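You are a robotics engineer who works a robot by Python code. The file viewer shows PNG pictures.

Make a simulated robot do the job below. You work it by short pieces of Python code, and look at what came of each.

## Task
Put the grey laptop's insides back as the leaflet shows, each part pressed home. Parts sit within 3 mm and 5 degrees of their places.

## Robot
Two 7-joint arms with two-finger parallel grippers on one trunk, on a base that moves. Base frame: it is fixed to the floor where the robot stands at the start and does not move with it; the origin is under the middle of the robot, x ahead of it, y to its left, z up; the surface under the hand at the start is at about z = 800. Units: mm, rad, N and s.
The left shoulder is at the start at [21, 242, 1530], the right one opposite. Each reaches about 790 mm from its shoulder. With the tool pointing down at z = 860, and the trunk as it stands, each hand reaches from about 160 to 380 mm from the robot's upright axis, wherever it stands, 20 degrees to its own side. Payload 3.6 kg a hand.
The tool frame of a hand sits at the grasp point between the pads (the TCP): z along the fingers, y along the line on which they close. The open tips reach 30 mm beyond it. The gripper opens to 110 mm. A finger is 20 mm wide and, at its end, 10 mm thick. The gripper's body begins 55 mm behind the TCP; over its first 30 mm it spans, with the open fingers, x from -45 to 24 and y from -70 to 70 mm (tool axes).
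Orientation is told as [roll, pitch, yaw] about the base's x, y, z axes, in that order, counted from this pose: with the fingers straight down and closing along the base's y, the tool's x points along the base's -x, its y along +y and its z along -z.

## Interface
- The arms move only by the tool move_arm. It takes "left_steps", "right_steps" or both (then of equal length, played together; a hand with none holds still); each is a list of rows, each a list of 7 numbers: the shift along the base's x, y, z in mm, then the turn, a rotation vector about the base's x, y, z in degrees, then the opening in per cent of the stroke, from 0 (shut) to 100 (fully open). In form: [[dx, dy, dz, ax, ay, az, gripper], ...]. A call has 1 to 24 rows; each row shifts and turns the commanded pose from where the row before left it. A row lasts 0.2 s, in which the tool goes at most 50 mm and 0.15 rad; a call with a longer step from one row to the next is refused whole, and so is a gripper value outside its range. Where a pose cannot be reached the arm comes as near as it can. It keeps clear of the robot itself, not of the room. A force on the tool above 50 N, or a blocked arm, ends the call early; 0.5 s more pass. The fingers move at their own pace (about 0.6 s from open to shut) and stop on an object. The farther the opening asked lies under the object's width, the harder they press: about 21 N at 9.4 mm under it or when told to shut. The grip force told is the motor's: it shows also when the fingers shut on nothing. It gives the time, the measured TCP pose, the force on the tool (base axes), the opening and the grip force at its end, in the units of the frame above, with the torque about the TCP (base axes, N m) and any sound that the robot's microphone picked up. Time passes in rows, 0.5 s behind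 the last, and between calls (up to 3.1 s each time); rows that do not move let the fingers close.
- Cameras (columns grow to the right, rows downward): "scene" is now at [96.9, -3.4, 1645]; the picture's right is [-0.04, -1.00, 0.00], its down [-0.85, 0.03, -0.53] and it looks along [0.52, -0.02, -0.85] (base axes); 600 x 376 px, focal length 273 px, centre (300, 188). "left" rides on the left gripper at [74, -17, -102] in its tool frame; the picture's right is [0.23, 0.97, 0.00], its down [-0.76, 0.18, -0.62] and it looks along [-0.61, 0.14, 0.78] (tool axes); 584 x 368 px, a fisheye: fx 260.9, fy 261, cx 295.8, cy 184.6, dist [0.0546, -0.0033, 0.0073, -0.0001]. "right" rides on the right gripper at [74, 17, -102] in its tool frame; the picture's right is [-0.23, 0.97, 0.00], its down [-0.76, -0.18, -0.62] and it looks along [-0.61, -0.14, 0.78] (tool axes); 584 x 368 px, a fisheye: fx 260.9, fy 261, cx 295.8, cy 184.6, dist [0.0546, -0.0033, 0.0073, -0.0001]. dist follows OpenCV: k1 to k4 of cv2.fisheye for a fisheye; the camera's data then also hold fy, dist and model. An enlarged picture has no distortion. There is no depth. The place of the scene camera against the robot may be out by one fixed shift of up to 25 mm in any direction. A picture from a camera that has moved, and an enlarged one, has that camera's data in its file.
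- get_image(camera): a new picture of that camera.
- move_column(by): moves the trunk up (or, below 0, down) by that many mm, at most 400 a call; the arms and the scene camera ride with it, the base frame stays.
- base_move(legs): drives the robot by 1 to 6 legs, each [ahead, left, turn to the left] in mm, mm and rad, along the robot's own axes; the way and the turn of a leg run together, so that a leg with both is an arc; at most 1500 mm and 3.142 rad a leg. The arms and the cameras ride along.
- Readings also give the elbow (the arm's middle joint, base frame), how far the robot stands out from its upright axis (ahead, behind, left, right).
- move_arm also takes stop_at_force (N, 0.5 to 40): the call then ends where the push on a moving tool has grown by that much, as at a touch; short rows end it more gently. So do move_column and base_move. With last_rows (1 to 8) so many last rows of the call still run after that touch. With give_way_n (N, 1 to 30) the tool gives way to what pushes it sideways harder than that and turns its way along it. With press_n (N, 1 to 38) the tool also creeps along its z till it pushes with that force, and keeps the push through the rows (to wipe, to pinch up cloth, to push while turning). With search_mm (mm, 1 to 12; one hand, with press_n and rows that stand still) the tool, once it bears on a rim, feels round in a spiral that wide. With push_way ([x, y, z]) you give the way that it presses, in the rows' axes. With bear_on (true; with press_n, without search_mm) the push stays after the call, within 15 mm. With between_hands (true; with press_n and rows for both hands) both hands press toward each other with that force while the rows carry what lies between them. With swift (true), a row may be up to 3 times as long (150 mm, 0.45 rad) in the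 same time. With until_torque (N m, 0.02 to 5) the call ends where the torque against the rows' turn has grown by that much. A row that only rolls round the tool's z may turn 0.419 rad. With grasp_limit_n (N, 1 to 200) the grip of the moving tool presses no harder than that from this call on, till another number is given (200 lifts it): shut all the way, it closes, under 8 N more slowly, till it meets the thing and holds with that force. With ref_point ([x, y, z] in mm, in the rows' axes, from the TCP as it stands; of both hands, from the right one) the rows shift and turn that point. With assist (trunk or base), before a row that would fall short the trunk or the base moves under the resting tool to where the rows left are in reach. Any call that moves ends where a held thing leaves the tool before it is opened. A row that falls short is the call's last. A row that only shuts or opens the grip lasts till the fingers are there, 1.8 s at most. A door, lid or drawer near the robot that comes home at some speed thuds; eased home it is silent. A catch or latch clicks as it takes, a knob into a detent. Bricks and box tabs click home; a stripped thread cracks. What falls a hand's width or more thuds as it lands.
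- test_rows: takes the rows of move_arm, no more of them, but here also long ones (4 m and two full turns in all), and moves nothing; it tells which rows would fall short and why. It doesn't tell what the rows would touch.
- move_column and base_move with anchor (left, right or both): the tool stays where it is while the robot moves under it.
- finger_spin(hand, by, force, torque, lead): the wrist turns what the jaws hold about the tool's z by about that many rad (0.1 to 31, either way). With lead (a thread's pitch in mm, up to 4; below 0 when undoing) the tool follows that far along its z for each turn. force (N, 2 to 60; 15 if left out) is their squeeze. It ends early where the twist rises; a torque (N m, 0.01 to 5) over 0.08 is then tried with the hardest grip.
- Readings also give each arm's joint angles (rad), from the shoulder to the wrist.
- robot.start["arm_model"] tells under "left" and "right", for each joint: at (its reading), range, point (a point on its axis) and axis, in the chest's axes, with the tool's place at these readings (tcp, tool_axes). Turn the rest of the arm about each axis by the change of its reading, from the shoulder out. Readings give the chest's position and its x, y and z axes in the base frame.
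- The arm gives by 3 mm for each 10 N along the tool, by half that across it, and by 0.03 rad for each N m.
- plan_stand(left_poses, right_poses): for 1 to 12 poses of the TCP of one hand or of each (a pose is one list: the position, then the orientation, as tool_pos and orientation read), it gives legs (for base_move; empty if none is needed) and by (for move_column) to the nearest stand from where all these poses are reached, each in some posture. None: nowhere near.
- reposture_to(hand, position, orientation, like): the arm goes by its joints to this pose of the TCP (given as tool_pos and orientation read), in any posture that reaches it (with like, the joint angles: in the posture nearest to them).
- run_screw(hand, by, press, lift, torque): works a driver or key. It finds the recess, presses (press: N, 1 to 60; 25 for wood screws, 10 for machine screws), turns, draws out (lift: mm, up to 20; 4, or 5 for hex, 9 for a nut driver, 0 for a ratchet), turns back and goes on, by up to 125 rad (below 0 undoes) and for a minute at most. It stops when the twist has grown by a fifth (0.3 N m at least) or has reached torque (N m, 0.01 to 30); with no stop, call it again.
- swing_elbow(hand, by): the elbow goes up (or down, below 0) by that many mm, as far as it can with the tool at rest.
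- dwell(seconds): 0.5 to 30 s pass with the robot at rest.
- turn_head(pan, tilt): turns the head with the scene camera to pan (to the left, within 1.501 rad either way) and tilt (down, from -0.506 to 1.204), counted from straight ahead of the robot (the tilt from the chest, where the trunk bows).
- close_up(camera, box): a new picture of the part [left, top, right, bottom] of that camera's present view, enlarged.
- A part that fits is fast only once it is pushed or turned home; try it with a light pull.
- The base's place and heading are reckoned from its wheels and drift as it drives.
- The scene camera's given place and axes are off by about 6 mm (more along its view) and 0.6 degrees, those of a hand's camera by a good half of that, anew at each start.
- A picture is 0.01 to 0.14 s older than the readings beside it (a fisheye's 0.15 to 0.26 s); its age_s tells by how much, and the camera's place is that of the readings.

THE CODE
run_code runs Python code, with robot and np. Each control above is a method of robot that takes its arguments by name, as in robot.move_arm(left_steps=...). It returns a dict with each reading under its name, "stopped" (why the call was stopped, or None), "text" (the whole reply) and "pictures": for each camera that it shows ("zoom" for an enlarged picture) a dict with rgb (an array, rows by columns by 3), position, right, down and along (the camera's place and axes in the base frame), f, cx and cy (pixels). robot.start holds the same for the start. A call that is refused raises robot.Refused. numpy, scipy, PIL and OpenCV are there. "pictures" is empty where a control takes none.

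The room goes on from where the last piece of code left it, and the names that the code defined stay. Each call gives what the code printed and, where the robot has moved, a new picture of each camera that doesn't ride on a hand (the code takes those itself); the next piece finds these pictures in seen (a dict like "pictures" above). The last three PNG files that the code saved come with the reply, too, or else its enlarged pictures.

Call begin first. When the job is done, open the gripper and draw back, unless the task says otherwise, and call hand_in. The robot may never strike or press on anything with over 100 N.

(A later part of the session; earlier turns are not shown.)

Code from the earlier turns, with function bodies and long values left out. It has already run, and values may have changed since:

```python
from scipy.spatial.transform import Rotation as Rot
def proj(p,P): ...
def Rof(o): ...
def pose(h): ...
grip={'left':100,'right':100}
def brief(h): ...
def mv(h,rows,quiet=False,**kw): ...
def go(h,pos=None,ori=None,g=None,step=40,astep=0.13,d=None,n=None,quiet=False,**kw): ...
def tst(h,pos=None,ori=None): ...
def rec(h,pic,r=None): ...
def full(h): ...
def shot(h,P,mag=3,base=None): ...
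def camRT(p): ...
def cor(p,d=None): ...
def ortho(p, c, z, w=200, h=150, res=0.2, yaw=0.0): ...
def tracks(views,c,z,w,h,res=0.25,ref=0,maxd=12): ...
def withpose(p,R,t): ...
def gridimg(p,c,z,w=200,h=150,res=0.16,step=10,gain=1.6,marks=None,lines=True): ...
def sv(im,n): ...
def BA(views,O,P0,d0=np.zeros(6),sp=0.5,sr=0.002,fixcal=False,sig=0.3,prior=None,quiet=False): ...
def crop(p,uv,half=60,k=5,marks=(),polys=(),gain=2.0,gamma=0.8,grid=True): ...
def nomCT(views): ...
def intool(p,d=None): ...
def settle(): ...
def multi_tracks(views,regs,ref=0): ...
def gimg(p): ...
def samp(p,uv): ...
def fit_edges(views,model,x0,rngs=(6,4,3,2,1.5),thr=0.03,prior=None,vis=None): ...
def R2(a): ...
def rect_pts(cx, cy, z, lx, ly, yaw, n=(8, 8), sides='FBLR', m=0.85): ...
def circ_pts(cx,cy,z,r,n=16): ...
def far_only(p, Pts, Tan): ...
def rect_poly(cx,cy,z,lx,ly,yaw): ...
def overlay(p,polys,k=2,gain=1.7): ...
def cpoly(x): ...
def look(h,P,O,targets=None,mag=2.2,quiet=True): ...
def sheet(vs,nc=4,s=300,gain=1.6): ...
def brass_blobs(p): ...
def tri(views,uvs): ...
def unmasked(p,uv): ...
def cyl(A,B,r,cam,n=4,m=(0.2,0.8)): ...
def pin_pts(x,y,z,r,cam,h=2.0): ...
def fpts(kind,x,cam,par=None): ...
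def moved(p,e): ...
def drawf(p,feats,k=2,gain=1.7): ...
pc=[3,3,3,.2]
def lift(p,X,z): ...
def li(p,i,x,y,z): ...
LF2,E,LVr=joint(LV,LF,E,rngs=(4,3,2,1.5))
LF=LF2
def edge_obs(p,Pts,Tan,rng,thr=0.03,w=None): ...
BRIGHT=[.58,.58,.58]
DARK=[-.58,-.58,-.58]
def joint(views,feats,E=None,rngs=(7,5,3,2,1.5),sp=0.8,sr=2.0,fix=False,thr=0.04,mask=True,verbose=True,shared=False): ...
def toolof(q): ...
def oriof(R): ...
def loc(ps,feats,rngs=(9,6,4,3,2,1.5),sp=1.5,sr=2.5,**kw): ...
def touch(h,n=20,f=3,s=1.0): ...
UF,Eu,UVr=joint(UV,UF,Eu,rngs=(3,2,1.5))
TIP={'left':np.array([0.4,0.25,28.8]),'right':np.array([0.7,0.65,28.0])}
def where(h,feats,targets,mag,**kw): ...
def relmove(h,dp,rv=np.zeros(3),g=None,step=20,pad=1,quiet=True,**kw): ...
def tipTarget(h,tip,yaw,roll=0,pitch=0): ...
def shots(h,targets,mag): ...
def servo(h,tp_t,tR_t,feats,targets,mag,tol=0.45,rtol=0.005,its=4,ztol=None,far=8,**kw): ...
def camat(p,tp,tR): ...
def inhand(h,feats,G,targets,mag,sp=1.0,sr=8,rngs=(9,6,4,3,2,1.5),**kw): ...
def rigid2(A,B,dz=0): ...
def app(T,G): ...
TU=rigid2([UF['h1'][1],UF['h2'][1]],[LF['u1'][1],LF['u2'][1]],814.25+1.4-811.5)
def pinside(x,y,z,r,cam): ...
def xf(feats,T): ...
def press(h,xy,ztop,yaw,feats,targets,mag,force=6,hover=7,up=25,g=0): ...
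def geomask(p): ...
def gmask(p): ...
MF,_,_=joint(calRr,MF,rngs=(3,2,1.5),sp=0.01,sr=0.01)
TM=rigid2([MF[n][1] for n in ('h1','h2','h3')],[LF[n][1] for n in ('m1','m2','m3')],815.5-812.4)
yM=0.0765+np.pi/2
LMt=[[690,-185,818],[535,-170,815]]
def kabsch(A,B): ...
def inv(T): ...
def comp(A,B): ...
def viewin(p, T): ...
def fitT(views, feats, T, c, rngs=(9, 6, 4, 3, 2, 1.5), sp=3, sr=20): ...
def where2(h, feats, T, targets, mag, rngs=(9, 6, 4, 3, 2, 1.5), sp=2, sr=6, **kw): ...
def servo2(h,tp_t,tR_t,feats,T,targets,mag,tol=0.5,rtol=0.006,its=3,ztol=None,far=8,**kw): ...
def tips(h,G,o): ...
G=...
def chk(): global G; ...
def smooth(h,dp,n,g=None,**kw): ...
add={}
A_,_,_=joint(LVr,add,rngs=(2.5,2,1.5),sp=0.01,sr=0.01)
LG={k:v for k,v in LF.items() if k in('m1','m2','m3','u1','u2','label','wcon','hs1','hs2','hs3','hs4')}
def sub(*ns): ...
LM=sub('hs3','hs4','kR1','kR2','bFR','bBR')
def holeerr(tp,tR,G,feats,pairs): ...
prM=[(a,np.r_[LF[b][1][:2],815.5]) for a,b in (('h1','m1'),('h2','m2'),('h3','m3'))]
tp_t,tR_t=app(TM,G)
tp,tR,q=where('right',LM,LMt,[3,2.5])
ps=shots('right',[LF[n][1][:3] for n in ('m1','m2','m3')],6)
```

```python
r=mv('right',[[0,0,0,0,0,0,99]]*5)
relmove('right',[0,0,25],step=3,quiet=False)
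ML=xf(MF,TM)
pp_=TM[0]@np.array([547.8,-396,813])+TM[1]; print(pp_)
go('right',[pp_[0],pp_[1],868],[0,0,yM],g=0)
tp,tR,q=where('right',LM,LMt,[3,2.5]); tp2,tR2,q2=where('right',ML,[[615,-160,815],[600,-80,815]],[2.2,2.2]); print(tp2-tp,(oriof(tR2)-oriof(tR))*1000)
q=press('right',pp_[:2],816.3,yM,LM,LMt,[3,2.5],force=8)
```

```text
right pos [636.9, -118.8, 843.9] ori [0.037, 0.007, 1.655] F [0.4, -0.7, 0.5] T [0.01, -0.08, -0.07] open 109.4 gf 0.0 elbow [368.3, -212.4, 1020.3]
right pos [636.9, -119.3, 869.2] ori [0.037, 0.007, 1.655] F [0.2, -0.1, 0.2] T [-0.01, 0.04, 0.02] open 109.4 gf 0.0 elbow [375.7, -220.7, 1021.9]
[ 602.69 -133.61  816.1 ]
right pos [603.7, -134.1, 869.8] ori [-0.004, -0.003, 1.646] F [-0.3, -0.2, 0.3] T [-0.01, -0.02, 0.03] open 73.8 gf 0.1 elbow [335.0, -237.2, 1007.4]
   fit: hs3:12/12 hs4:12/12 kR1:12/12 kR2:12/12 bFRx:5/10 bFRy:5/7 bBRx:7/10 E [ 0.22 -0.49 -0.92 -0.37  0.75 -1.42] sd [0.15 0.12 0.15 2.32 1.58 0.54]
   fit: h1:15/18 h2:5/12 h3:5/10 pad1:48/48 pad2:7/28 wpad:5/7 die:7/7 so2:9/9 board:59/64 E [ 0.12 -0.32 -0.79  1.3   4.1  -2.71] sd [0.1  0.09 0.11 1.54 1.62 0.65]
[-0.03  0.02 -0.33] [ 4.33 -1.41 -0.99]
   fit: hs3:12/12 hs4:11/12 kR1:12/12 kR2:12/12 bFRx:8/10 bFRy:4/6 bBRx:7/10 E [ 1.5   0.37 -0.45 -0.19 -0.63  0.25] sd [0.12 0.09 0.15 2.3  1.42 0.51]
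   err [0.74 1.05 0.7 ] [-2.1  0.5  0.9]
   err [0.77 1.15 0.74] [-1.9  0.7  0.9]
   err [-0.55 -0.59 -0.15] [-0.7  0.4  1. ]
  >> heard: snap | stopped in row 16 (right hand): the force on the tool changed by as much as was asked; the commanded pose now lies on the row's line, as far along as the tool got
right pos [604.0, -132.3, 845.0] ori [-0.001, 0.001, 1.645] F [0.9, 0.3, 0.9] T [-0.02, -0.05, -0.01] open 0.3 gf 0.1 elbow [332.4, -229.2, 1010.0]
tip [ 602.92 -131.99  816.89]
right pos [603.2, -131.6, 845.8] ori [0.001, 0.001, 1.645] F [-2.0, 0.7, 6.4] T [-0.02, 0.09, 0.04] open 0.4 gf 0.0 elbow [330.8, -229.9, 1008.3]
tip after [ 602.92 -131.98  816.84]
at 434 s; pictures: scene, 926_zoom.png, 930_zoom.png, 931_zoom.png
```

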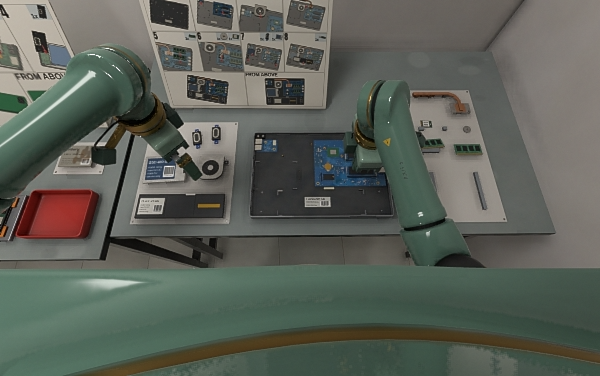

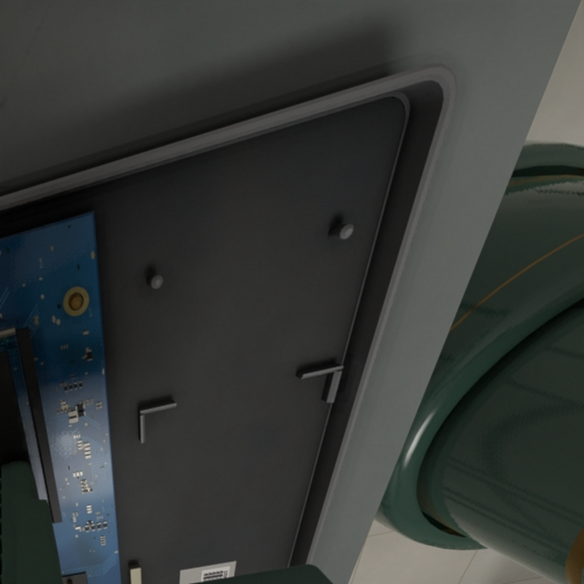

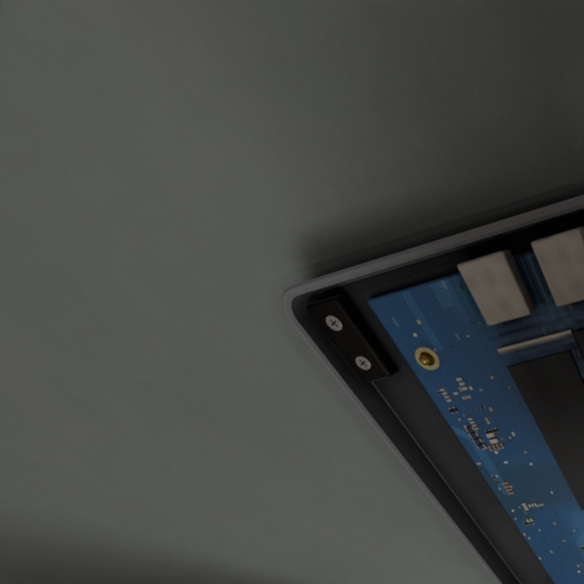

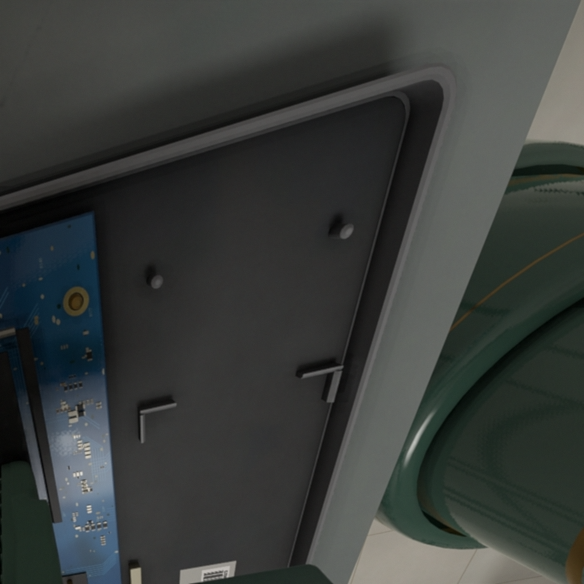

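```python
relmove('right',[0,0,20],g=100)
mbV=[]
for Pp,Oo in [([620,-120,910],[0,0,1.65]),([610,-70,885],[0,0,1.65]),([620,-90,890],[0,0,0.8]),([620,-120,910],[0,0,0.07]),([620,-65,880],[0,0,0.07]),([660,-90,885],[0,0,0.07])]:
    mbV+=look('right',Pp,Oo,[[Pp[0]-5,Pp[1],815]],mag=2.2)
go('right',[520,-330,950],[0,0,0.07])
LLand=sub('hs3','hs4','kR1','kR2','bFR','label','wcon','bBR','sFR','sBR')
MV=[]
for p in mbV:
    q=loc([p],ML,rngs=(7,5,3,2,1.5))[0]; MV.append(q)
# the laptop's own marks as seen from poses found on the board
_,E_,_=joint([dict(v,tp=np.array([625,-120,815.])) for v in MV],LLand,rngs=(4,3,2,1.5),sp=2,sr=10,fix=True,shared=True)
sv(drawf(MV[3],{**ML,**LLand},2,1.6),'a.png')
sv(gridimg(MV[4],[615,-70,0],816.5,100,120,0.1,step=5,gain=1.5),'b.png')
```

```text
right pos [520.5, -331.7, 948.1] ori [-0.006, 0.001, 0.072] F [-0.1, 0.1, -0.6] T [-0.06, -0.01, 0.02] open 109.8 gf 0.0 elbow [268.3, -429.6, 1034.1]
   fit: h1:12/12 h2:12/12 h3:12/12 pad1:24/24 pad2:21/24 wpad:20/20 die:12/12 coin:12/12 so1:12/12 so2:12/12 board:3/52 E [ 0.86  0.03 -0.31 -0.46  0.64 -2.43] sd [0.19 0.16 0.13 1.64 1.89 0.6 ]
   fit: h1:12/12 pad1:17/17 pad2:11/13 wpad:23/24 die:12/12 coin:10/12 so1:11/12 so2:12/12 board:8/32 E [ 0.61  0.47  0.85  0.7   0.73 -1.53] sd [0.14 0.15 0.15 1.95 1.93 0.77]
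   fit: h1:12/12 h2:7/7 h3:10/10 pad1:24/24 pad2:23/23 wpad:24/24 die:12/12 coin:12/12 so1:12/12 so2:12/12 board:5/40 E [ 1.61  0.61 -0.77 -0.53  0.43 -1.15] sd [0.12 0.16 0.11 1.74 1.53 0.62]
   fit: h1:12/12 h2:12/12 h3:12/12 pad1:24/24 pad2:24/24 wpad:24/24 die:12/12 coin:12/12 so1:12/12 so2:12/12 board:12/47 E [ 0.9  -0.36  0.18 -0.33  0.8  -3.12] sd [0.16 0.19 0.12 1.79 1.66 0.67]
   fit: h1:12/12 pad1:12/12 pad2:21/21 wpad:24/24 die:12/12 coin:11/12 so1:12/12 so2:12/12 board:21/36 E [ 0.13 -0.42 -0.69 -0.69  0.41 -2.02] sd [0.12 0.12 0.18 1.8  2.06 0.76]
   fit: pad1:24/24 pad2:21/23 wpad:23/24 die:12/12 coin:12/12 so1:12/12 so2:12/12 board:10/29 E [ 0.33 -0.43 -0.92  0.07  0.44 -1.35] sd [0.16 0.14 0.14 1.76 2.13 0.66]
   fit: label:50/50 wcon:90/90 hs3:24/24 hs4:24/24 kR1:24/24 sFRx:34/37 sFRy:35/35 sBRx:29/34 sBRy:23/28 bFRx:20/20 bFRy:33/47 E [-0.05 -0.04  0.31 -1.32 -0.5   1.75] sd [0.02 0.03 0.07 0.72 0.98 0.24]
at 449 s; pictures: scene, a.png, b.png
```

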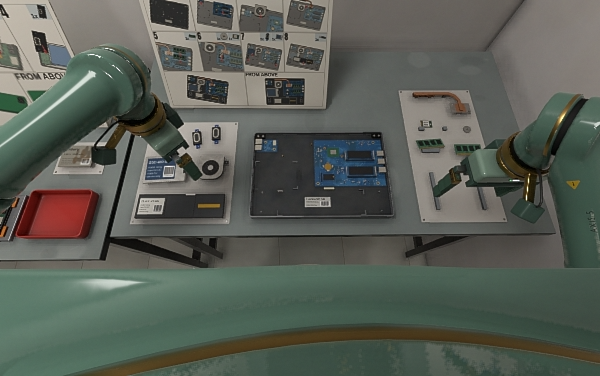

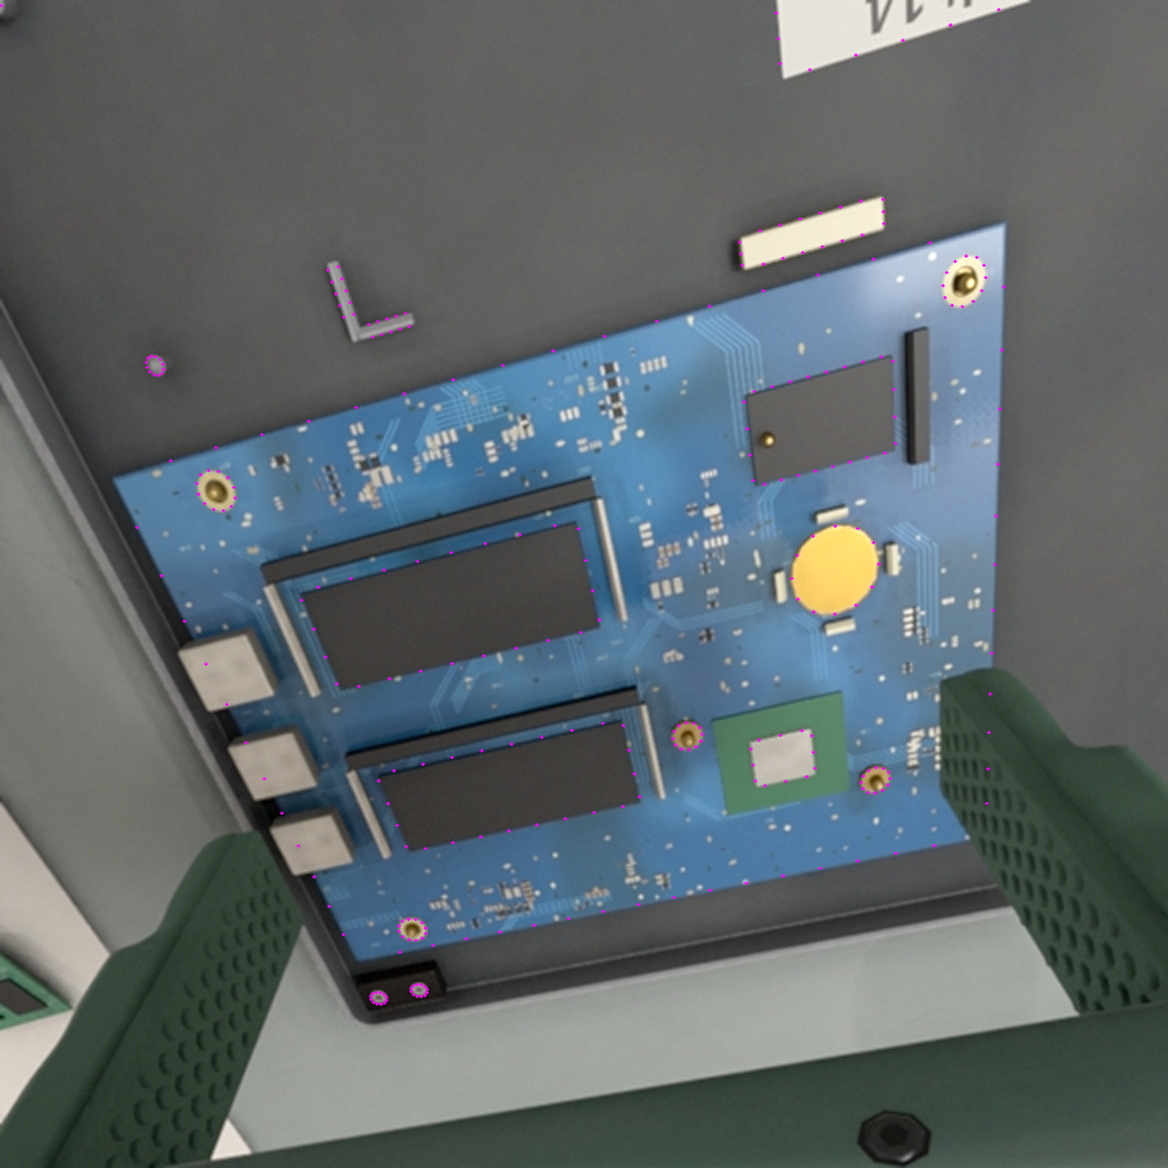

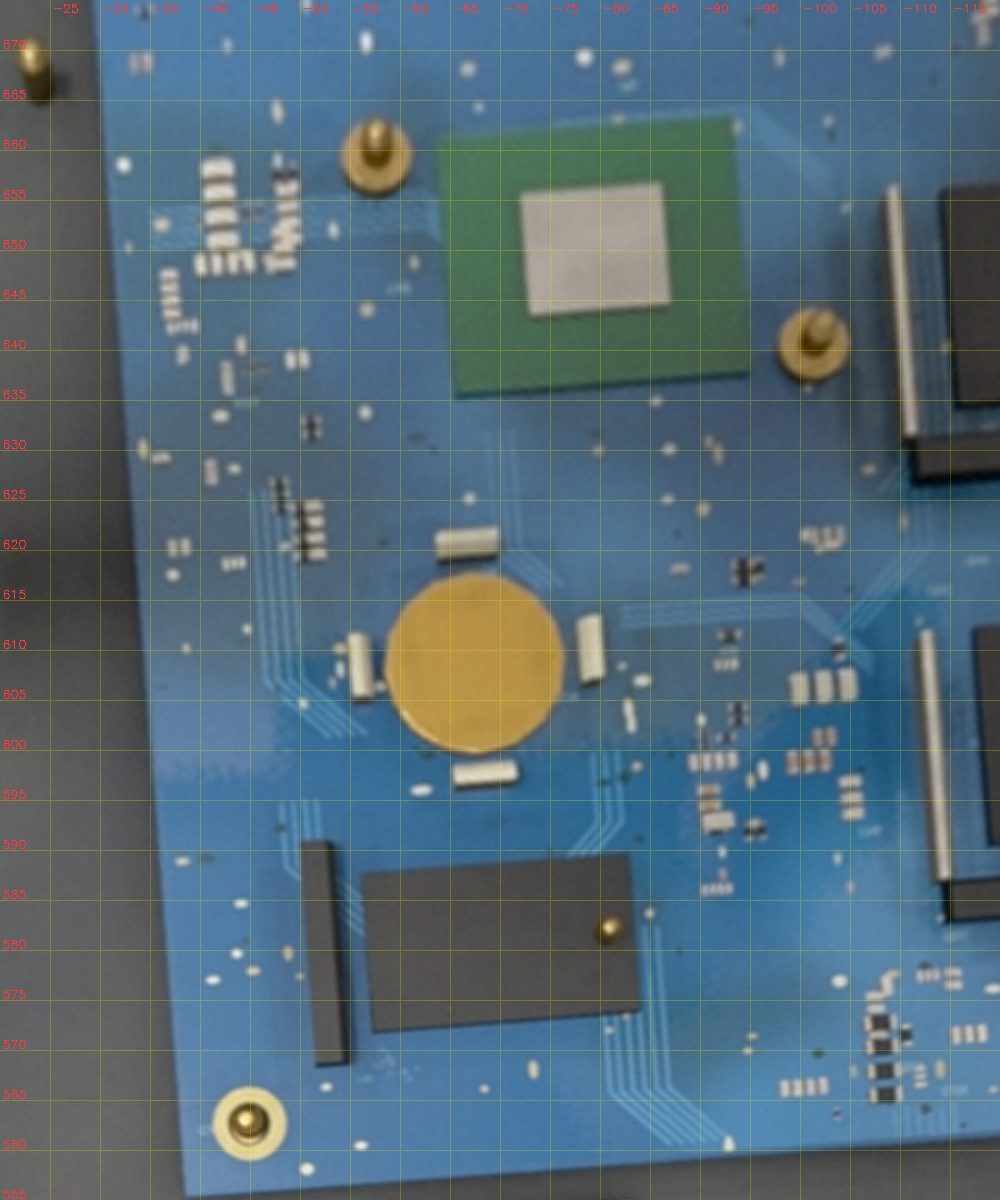

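```python
Rz=Rot.from_rotvec([0,0,0.00175]).as_matrix(); c0=np.array([625,-120,815.]); TM=comp((Rz,c0-Rz@c0+[-0.05,-0.04,0.25]),TM)
ML=xf(MF,TM); ML.pop('board'); LG.update(ML); LG.update({'U'+k:v for k,v in xf(UF,(TU[0],TU[1]+[0,0,-0.1])).items() if k!='board'})
FC=[590,220,816]; fanV=[]
for Pp,Oo in [([590,220,880],[0,0,-1.5]),([590,195,885],[0,0,-1.5]),([595,220,880],[0,0,-0.7]),([595,220,880],[0,0,0.07]),([625,205,890],[0,0,0.07]),([590,225,875],[0,0,0.6])]:
    fanV+=look('left',Pp,Oo,[FC],mag=3.0)
sv(sheet(fanV,3,450,1.2),'a.png')
sv(gridimg(cor(fanV[4]),FC,818,110,90,0.1,step=5,gain=1.3),'b.png')
```

```text
at 461 s; pictures: scene, a.png, b.png
```

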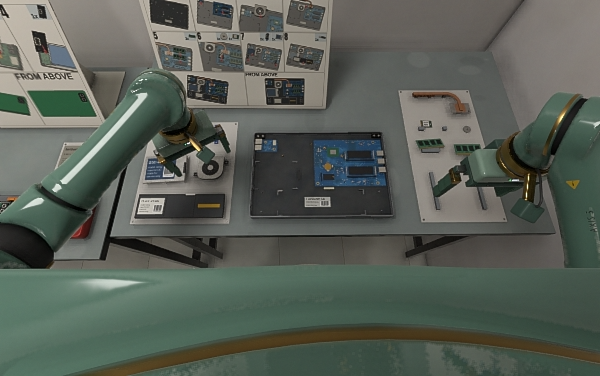

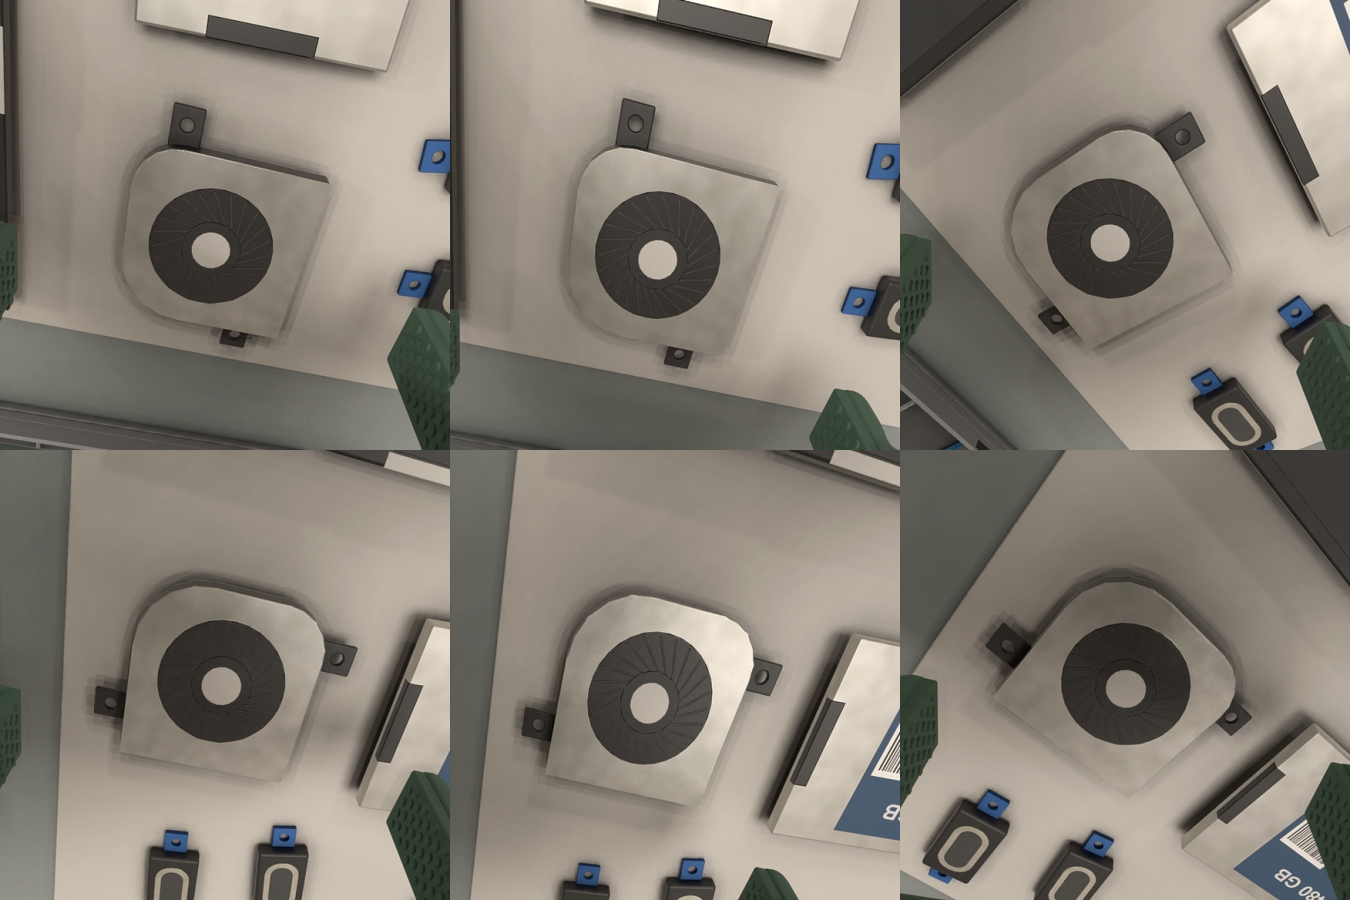

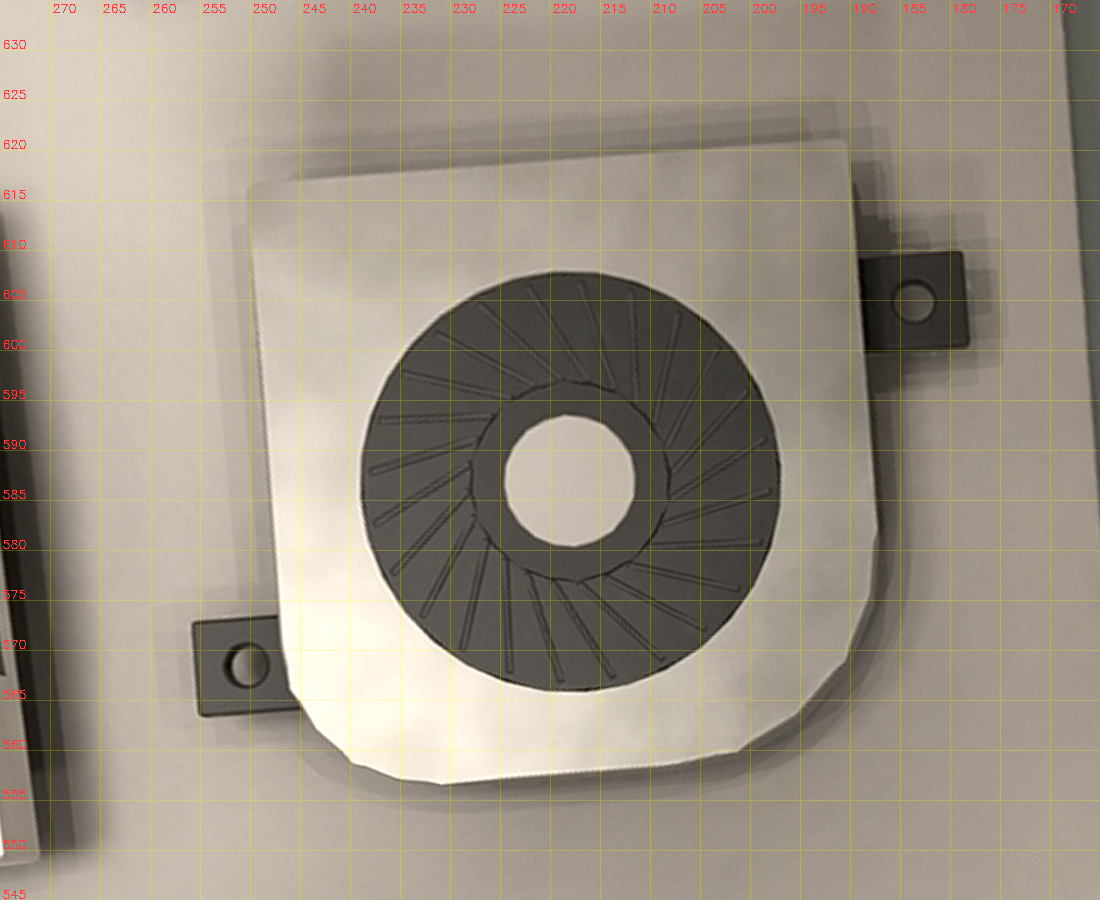

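```python
FV=[cor(p) for p in fanV]
FF=dict(disc=['c',[586.8,217.9,818,21],[3,3,3,.3],None,DARK],hub=['c',[586.9,218,818,6.5],pc,None,BRIGHT])
FF,Ef,FVr=joint(FV,FF,rngs=(9,6,4,2))
def lf(p,x,y,z0,z): return list(lift(p,[x,y,z0],z))
e1=lf(FV[4],568.4,250.2,818,812); e2=lf(FV[4],604.9,183.7,818,812); print(e1,e2)
FF['ear1']=['r',[e1[0],e1[1]-0.5,812,10,12,0.076],[2,2,2,.3,.01,.003],dict(n=(4,4),sides='FBL',m=0.7),DARK]
FF['ear2']=['r',[e2[0],e2[1]+0.5,812,10,12,0.076],[2,2,2,.3,.01,.003],dict(n=(4,4),sides='FBR',m=0.7),DARK]
FF,Ef,FVr=joint(FV,FF,Ef,rngs=(5,3,2,1.5))
sv(np.vstack([np.hstack([gridimg(FVr[i],e,FF['ear1'][1][2],16,16,0.07,step=2,gain=2.2) for i in range(6)]) for e in (e1,e2)]),'a.png')
```

```text
disc [586.846, 217.808, 818.041, 20.857] 6 inl 1.00 med 0.12
hub [586.847, 217.81, 818.531, 6.487] 6 inl 1.00 med 0.06
[np.float64(569.016432473226), np.float64(252.49538031572152), np.float64(812.0)] [np.float64(606.7485077276347), np.float64(183.75064046864838), np.float64(812.0)]
disc [586.855, 217.818, 818.022, 20.858] 6 inl 1.00 med 0.09
hub [586.858, 217.818, 818.507, 6.488] 6 inl 1.00 med 0.07
ear1 [569.229, 251.544, 812.352, 9.966, 12.0, 0.076] 6 inl 1.00 med 0.09
ear2 [606.386, 184.273, 812.336, 9.987, 12.0, 0.076] 6 inl 0.92 med 0.10
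at 461 s; pictures: a.png
```

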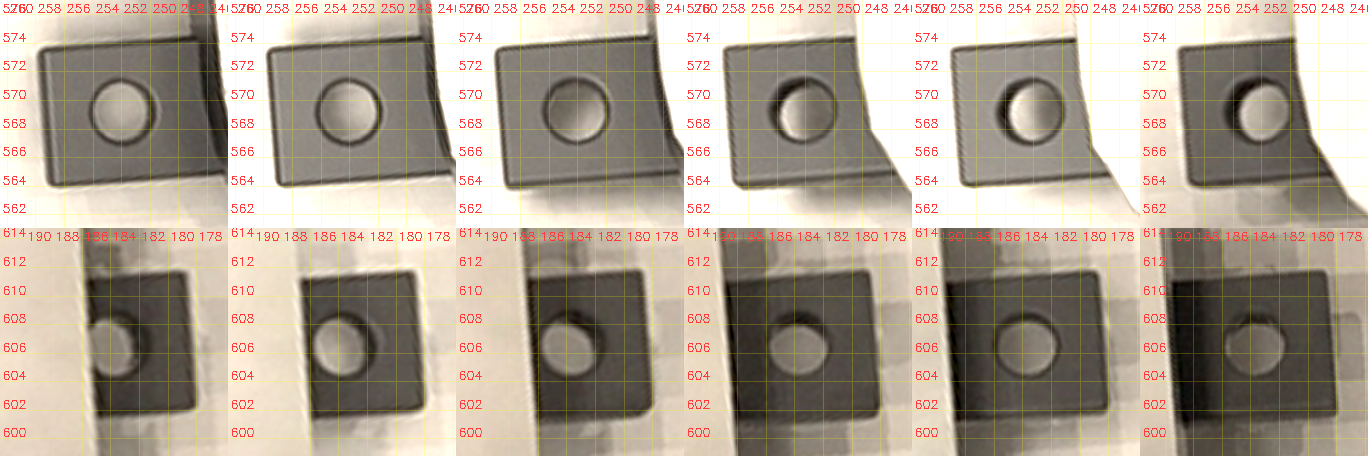

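```python
FF['body']=['r',[588.8,218,818,60,60,0.076],[2,2,.5,.3,.3,.003],dict(n=(5,7),sides='FBLR',m=0.35),None]
B_,_,_=joint(FVr,{'body':FF['body']},rngs=(3,2,1.5),sp=.01,sr=.01); FF.update(B_)
fh1=np.r_[FF['ear1'][1][:2]+R2(.076)@[0,0.5],812.35]; fh2=np.r_[FF['ear2'][1][:2]+R2(.076)@[0,-0.5],812.35]
TF=rigid2([fh1,fh2],[LF['f1'][1],LF['f2'][1]],812.75-810.0)
b=FF['body'][1]; yF=0.076; gF=np.r_[b[:2]+R2(yF)@[-1.5,0],814.0]
def approach(h,g,yaw,feats,targets,mag,opening,hover=12,R=None,tol=0.6,**kw):
    tp_t,tR_t=tipTarget(h,np.array(g)+[0,0,hover],yaw) if R is None else (np.array(g)+[0,0,hover]-R@TIP[h],R)
    p0,_=pose(h); zt=max(tp_t[2]+35,min(p0[2],920))
    print(tst(h,np.r_[tp_t[:2],zt],oriof(tR_t)))
    go(h,np.r_[tp_t[:2],zt],oriof(tR_t),g=opening/1.1,quiet=True); go(h,tp_t,step=10,quiet=True)
    return servo(h,tp_t,tR_t,feats,targets,mag,tol=tol,its=2,rtol=0.007,ztol=1.5,**kw),tp_t-[0,0,hover],tR_t
def descend(h,tp,tp_t,tR_t,feats,targets,mag,tol=0.7,ztol=0.5,**kw):
    r=relmove(h,tp_t-tp,step=2,stop_at_force=2.5)
    return servo(h,tp_t,tR_t,feats,targets,mag,tol=tol,ztol=ztol,its=3,rtol=0.008,**kw)
(tp,tR,q),tp_t,tR_t=approach('left',gF,yF,FF,[FC],2.6,67)
tp,tR,q=descend('left',tp,tp_t,tR_t,FF,[FC],2.6)
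sv(drawf(q[0],FF,2,1.3),'a.png'); print(brief('left'))
```

```text
body [588.441, 217.858, 817.796, 60.968, 59.986, 0.077] 6 inl 0.93 med 0.20
   rigid turn 0.0005 resid [0.12 0.12]
every row is in reach
   fit: disc:12/12 hub:12/12 ear1:9/11 ear2:3/4 body:18/20 E [ 0.71  0.65  0.17  0.52  1.06 -1.12] sd [0.11 0.1  0.2  2.23 2.18 1.78]
   err [-0.83  1.2  -1.01] [ 1.1 -5.5 -2.4]
   err [-0.02 -0.28  0.49] [ 0.1  2.6 -1.9]
   fit: disc:12/12 hub:12/12 ear1:9/11 ear2:3/3 body:22/24 E [-0.15  0.41  0.26  0.18  1.01 -0.47] sd [0.09 0.08 0.17 2.19 2.07 1.8 ]
   err [-0.66 -0.07 -0.84] [ 1.1  1.9 -1.4]
   err [ 0.11 -0.04  0.63] [-1.   3.  -0.3]
   err [-0.09 -1.08 -0.07] [ 1.7  2.8 -0.8]
   err [0.61 0.03 0.31] [ 1.9  2.8 -1.1]
left pos [585.5, 217.8, 841.8] ori [-0.001, -0.002, 0.079] F [-0.3, 1.3, -0.1] T [-0.01, 0.02, 0.0] open 67.2 gf 0.1 elbow [328.9, 352.3, 1050.7]
at 471 s; pictures: scene, a.png
```

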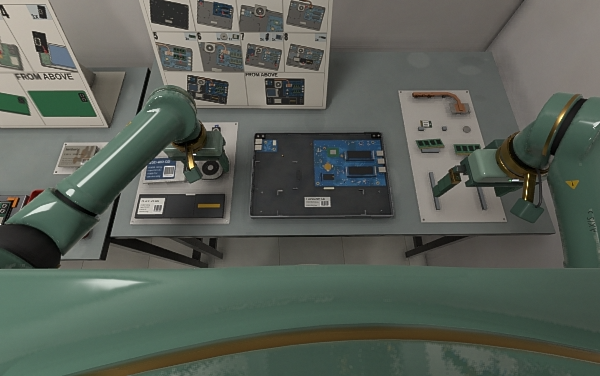

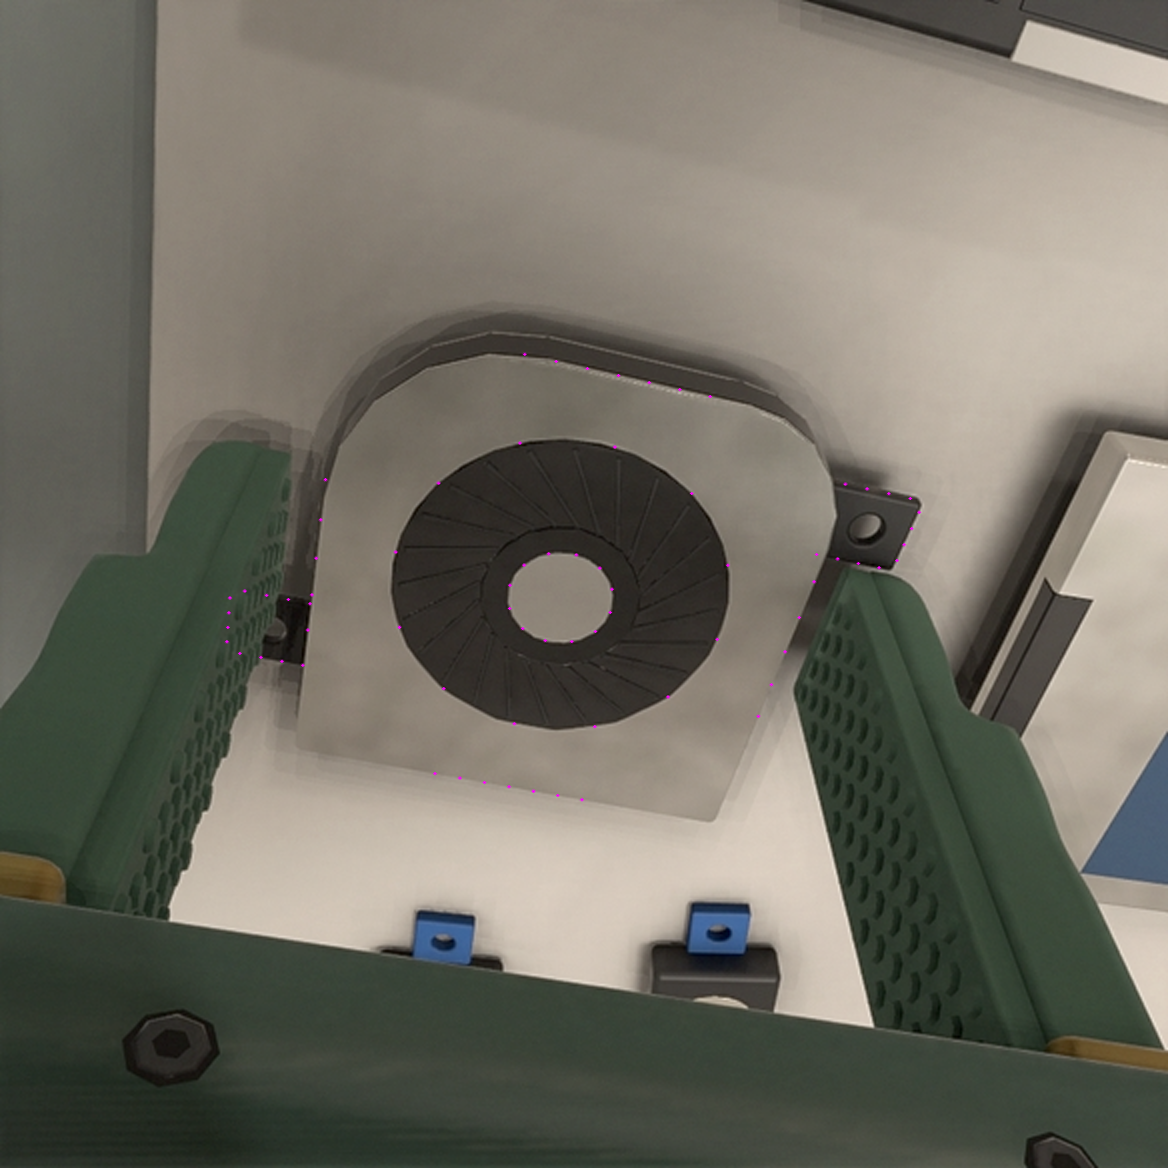

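```python
def grab(h,feats,targets,mag,force=13,lift=25,**kw):
    mv(h,[[0,0,0,0,0,0,0]]*8,grasp_limit_n=force)
    tp,tR,q=where(h,feats,targets,mag,sr=8,**kw); G=(tp,tR)
    relmove(h,[0,0,4],step=1,pad=2); G1,q=inhand(h,feats,G,targets,mag,verbose=False); print('after 4 mm',G1[0]-G[0],(oriof(G1[1])-oriof(G[1]))*1000)
    if abs(G1[0][2]-G[0][2])>1: print('SLIP'); return None,q
    smooth(h,[0,0,lift-4],8,quiet=True); G2,q=inhand(h,feats,G1,targets,mag); print('after lift',G2[0]-G[0],(oriof(G2[1])-oriof(G[1]))*1000); print(brief(h))
    return G2,q
def carry(h,P,ori=None,speed=8):
    p0,o0=pose(h); dp=np.array(P)-p0; rv=np.zeros(3) if ori is None else np.degrees(Rot.from_matrix(Rof(ori)@Rof(o0).T).as_rotvec())
    n=int(max(6,np.linalg.norm(dp)/speed,np.linalg.norm(rv)/3)); k=int(np.ceil(n/24)); n=int(np.ceil(n/k))
    w=np.sin(np.linspace(0,np.pi,n+2)[1:-1])**0.7; w/=w.sum()*k
    for i in range(k):
        r=mv(h,[list(dp*a)+list(rv*a)+[grip[h]] for a in w],quiet=(i<k-1))
        if r['stopped']: return False
    return True
G,q=grab('left',FF,[FC],2.6,lift=26)
if G is not None:
    tp_t,tR_t=app(TF,G); print(tp_t,oriof(tR_t))
    p0,_=pose('left'); ok=carry('left',np.r_[tp_t[:2],p0[2]],oriof(tR_t))
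    LFa=sub('sFR','sBR','Uh1','Uh2','Ucon','hs1','hs2','h1','wpad','coin','so1','die','wcon'); LFt=[[640,70,815],[600,-40,815]]
    tp,tR,q=where('left',LFa,LFt,[2.5,2.5]); print(tp_t-tp)
    sv(np.hstack([drawf(a,LFa,1,1.4) for a in q]),'a.png')
```

```text
left pos [586.0, 217.8, 841.8] ori [0.001, -0.002, 0.079] F [-0.4, 0.2, 0.5] T [0.03, -0.01, 0.0] open 59.8 gf 13.4 elbow [331.3, 356.0, 1053.1]
   fit: disc:12/12 hub:12/12 ear1:8/8 body:14/15 E [ 0.42 -0.27  0.72  3.56  2.49 -6.63] sd [0.12 0.14 0.27 5.45 3.85 3.88]
after 4 mm [-0.    0.   -0.03] [ 0.28 -0.51 -2.59]
   fit: disc:12/12 hub:12/12 ear1:8/8 body:14/15 E [-0.01  0.   -0.02  0.01 -0.94 -1.  ] sd [0.12 0.14 0.27 5.4  3.82 3.59]
after lift [-0.01  0.   -0.05] [ 0.22 -1.45 -3.58]
left pos [587.2, 215.8, 869.0] ori [0.001, -0.002, 0.079] F [-0.1, 0.3, 0.3] T [0.02, -0.01, 0.0] open 59.8 gf 12.7 elbow [337.6, 363.3, 1058.1]
[648.94  10.84 844.64] [ 0.   -0.    0.07]
left pos [647.4, 13.0, 868.7] ori [0.001, -0.003, 0.068] F [0.4, 0.0, -0.5] T [0.01, -0.01, -0.01] open 59.8 gf 12.4 elbow [425.0, 201.9, 1066.2]
   fit: sFRx:20/20 sFRy:20/20 Uh2:6/6 sBRx:10/10 sBRy:3/5 h1:12/12 wpad:24/24 die:12/12 coin:12/12 so1:12/12 E [-0.73  0.39 -0.31 -1.32  1.21  0.41] sd [0.11 0.09 0.12 1.48 1.73 0.51]
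[  2.16  -2.08 -25.19]
at 486 s; pictures: scene, a.png
```

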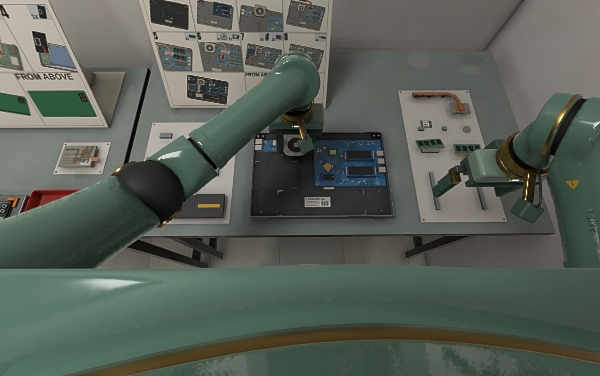

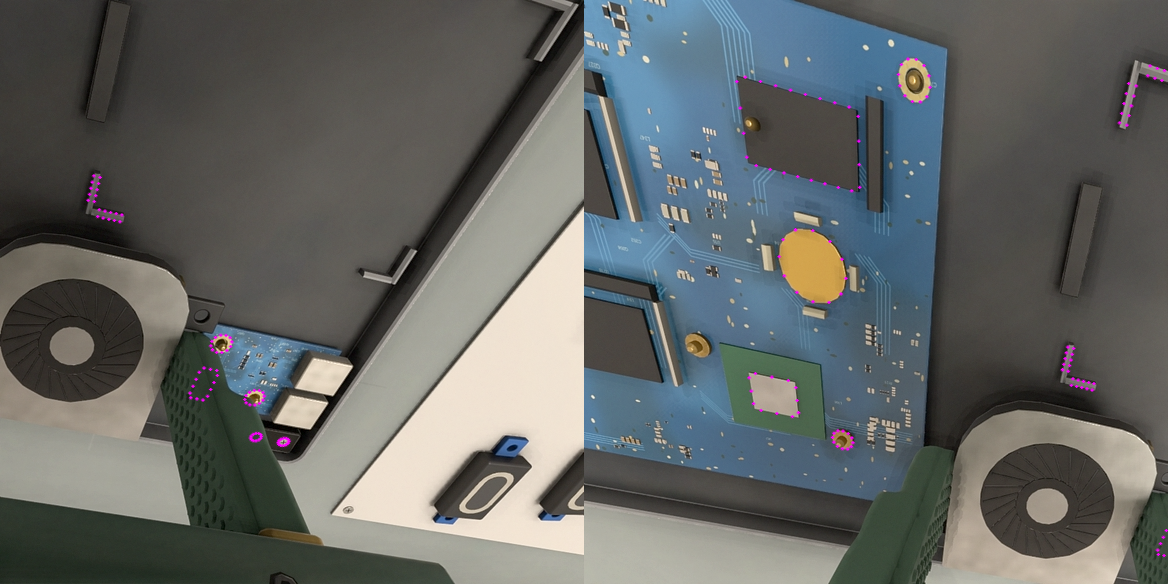

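```python
def lineup(h,T,feats,ptar,pmag,land,ltar,lmag,hover=8,tol=0.45,rtol=0.008,its=4,**kw):
    global G
    tp_t,tR_t=app(T,G)
    tp,tR,q=where(h,land,ltar,lmag,verbose=False,**kw); relmove(h,np.r_[(tp_t-tp)[:2],0],step=3)
    tp,tR,q=where(h,land,ltar,lmag,verbose=False,**kw); r=relmove(h,tp_t+[0,0,hover+1]-tp,step=2,stop_at_force=2)
    G2,_=inhand(h,feats,G,ptar,pmag,verbose=False); print('hold change',G2[0]-G[0],(oriof(G2[1])-oriof(G[1]))*1000); G=G2; tp_t,tR_t=app(T,G)
    tp,tR,q=servo(h,tp_t+[0,0,hover],tR_t,land,ltar,lmag,tol=tol,rtol=rtol,its=its,ztol=1.2,**kw)
    return tp,tR,q
def lower(h,T,feats,ptar,pmag,land,ltar,lmag,hover=8,force=2.5,**kw):
    global G
    r=mv(h,[[0,0,-0.5,0,0,0,grip[h]]]*min(24,int((hover+2.5)/0.5)),stop_at_force=force)
    tp,tR,q=where(h,land,ltar,lmag,verbose=False,**kw); G2,q2=inhand(h,feats,G,ptar,pmag,verbose=False); print('hold change',G2[0]-G[0],(oriof(G2[1])-oriof(G[1]))*1000); G=G2
    tp_t,tR_t=app(T,G); print('off by',tp-tp_t,Rot.from_matrix(tR@tR_t.T).as_rotvec()*1000); print(brief(h))
    return tp,tR,q,q2
tp,tR,q=lineup('left',TF,FF,[FC],2.6,LFa,LFt,[2.5,2.5])
tp,tR,q,q2=lower('left',TF,FF,[FC],2.6,LFa,LFt,[2.5,2.5])
sv(drawf(q2[0],{},2,1.5),'a.png')
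```

```text
hold change [ 0.02  0.03 -0.08] [-1.32  0.65 -0.42]
   fit: sFRx:20/20 sFRy:20/20 Uh1:3/3 Uh2:4/4 sBRx:5/10 h1:12/12 wpad:23/24 die:12/12 coin:12/12 so1:12/12 E [-2.33  0.94 -0.19 -0.33  1.88 -0.39] sd [0.08 0.07 0.13 1.49 1.61 0.55]
   err [ 0.5  -0.02 -0.82] [ 1.6 -0.  -1.7]
   err [ 0.22  0.13 -0.29] [ 2.1 -0.3 -1.7]
  >> stopped in row 8 (left hand): the force on the tool changed by as much as was asked; the commanded pose now lies on the row's line, as far along as the tool got
left pos [651.0, 10.1, 849.4] ori [0.002, -0.002, 0.07] F [-2.2, 0.1, 0.5] T [0.06, 0.1, 0.03] open 59.8 gf 11.9 elbow [427.1, 192.6, 1069.3]
hold change [-0.01  0.01  0.02] [-0.57  0.38 -0.27]
off by [ 0.34 -0.67  5.29] [-0.07  1.4   3.63]
left pos [651.0, 10.1, 849.4] ori [0.0, -0.002, 0.07] F [-1.5, 0.5, 1.3] T [0.02, 0.03, 0.03] open 59.8 gf 13.0 elbow [427.1, 192.6, 1069.3]
at 495 s; pictures: scene, a.png
```

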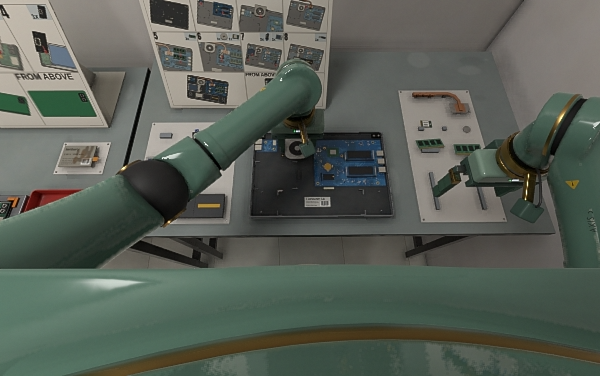

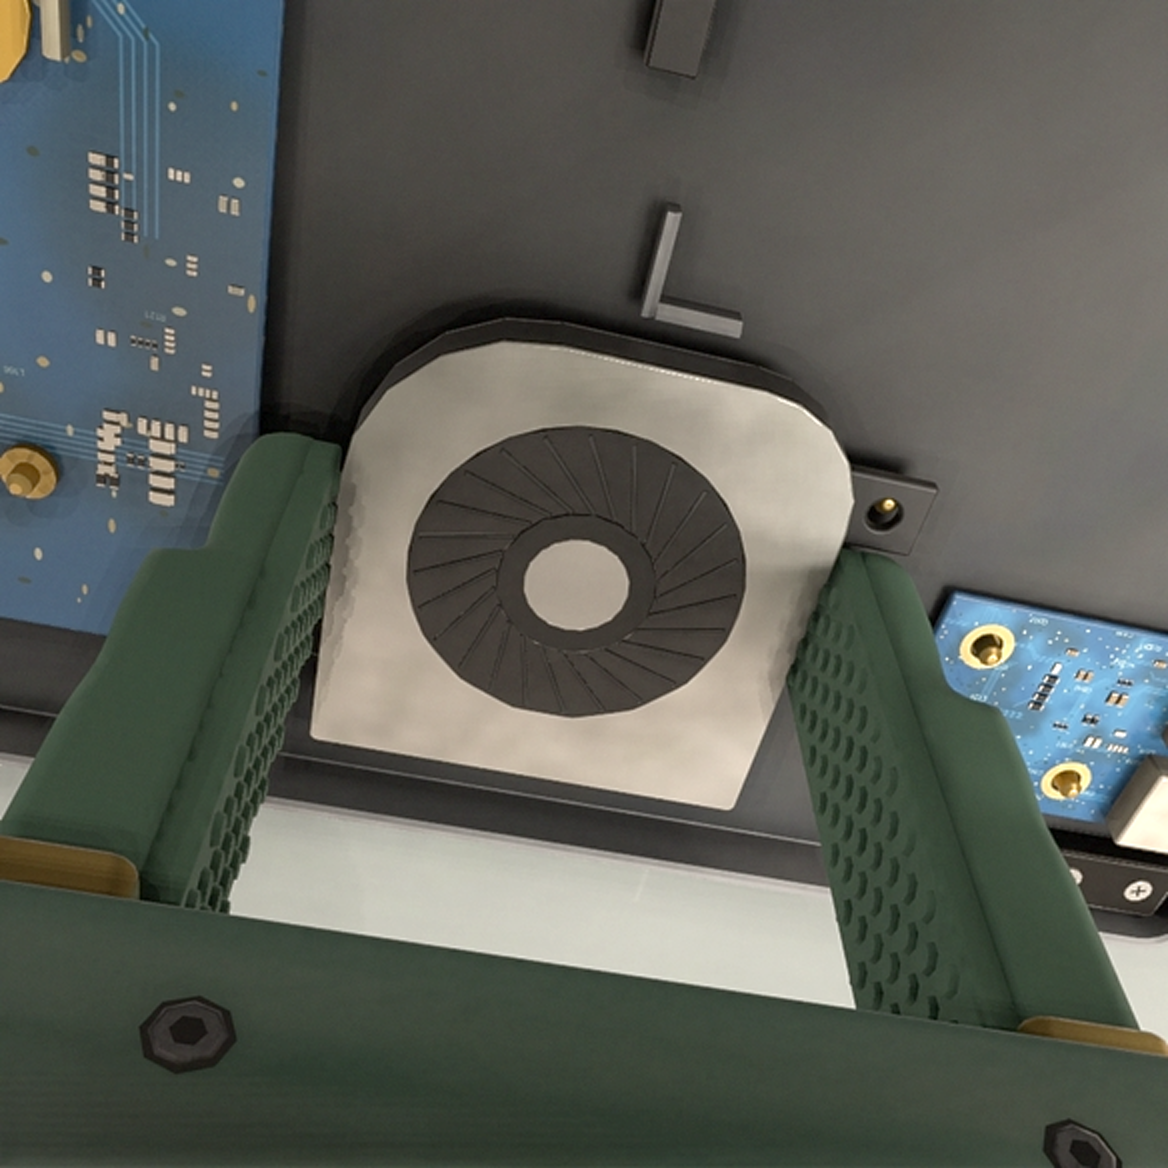

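```python
relmove('left',[-0.6,0.7,0],pad=2,quiet=False)
tp,tR,q,q2=lower('left',TF,FF,[FC],2.6,LFa,LFt,[2.5,2.5],hover=5,force=3)
ps=shots('left',[LF['f1'][1][:3],LF['f2'][1][:3]],6); sv(sheet(ps,2,584,2.0),'a.png')
```

```text
left pos [649.2, 11.3, 848.6] ori [0.0, -0.004, 0.07] F [-0.2, 0.0, 0.5] T [-0.03, 0.0, 0.04] open 59.8 gf 12.8 elbow [425.6, 193.5, 1066.7]
  >> stopped in row 6 (left hand): the force on the tool changed by as much as was asked; the commanded pose now lies on the row's line, as far along as the tool got
left pos [649.4, 11.9, 847.0] ori [-0.002, -0.003, 0.07] F [0.1, 0.0, -0.2] T [-0.02, -0.02, 0.0] open 59.8 gf 12.6 elbow [425.4, 194.6, 1065.8]
hold change [-0.02  0.04  0.06] [-1.08  0.68  1.64]
off by [-0.8   0.23  3.58] [-0.93 -2.56  0.53]
left pos [649.2, 12.1, 847.0] ori [-0.004, -0.005, 0.072] F [2.1, -1.7, 0.5] T [-0.06, -0.07, 0.02] open 59.8 gf 12.7 elbow [426.5, 193.6, 1063.8]
at 500 s; pictures: scene, a.png
```

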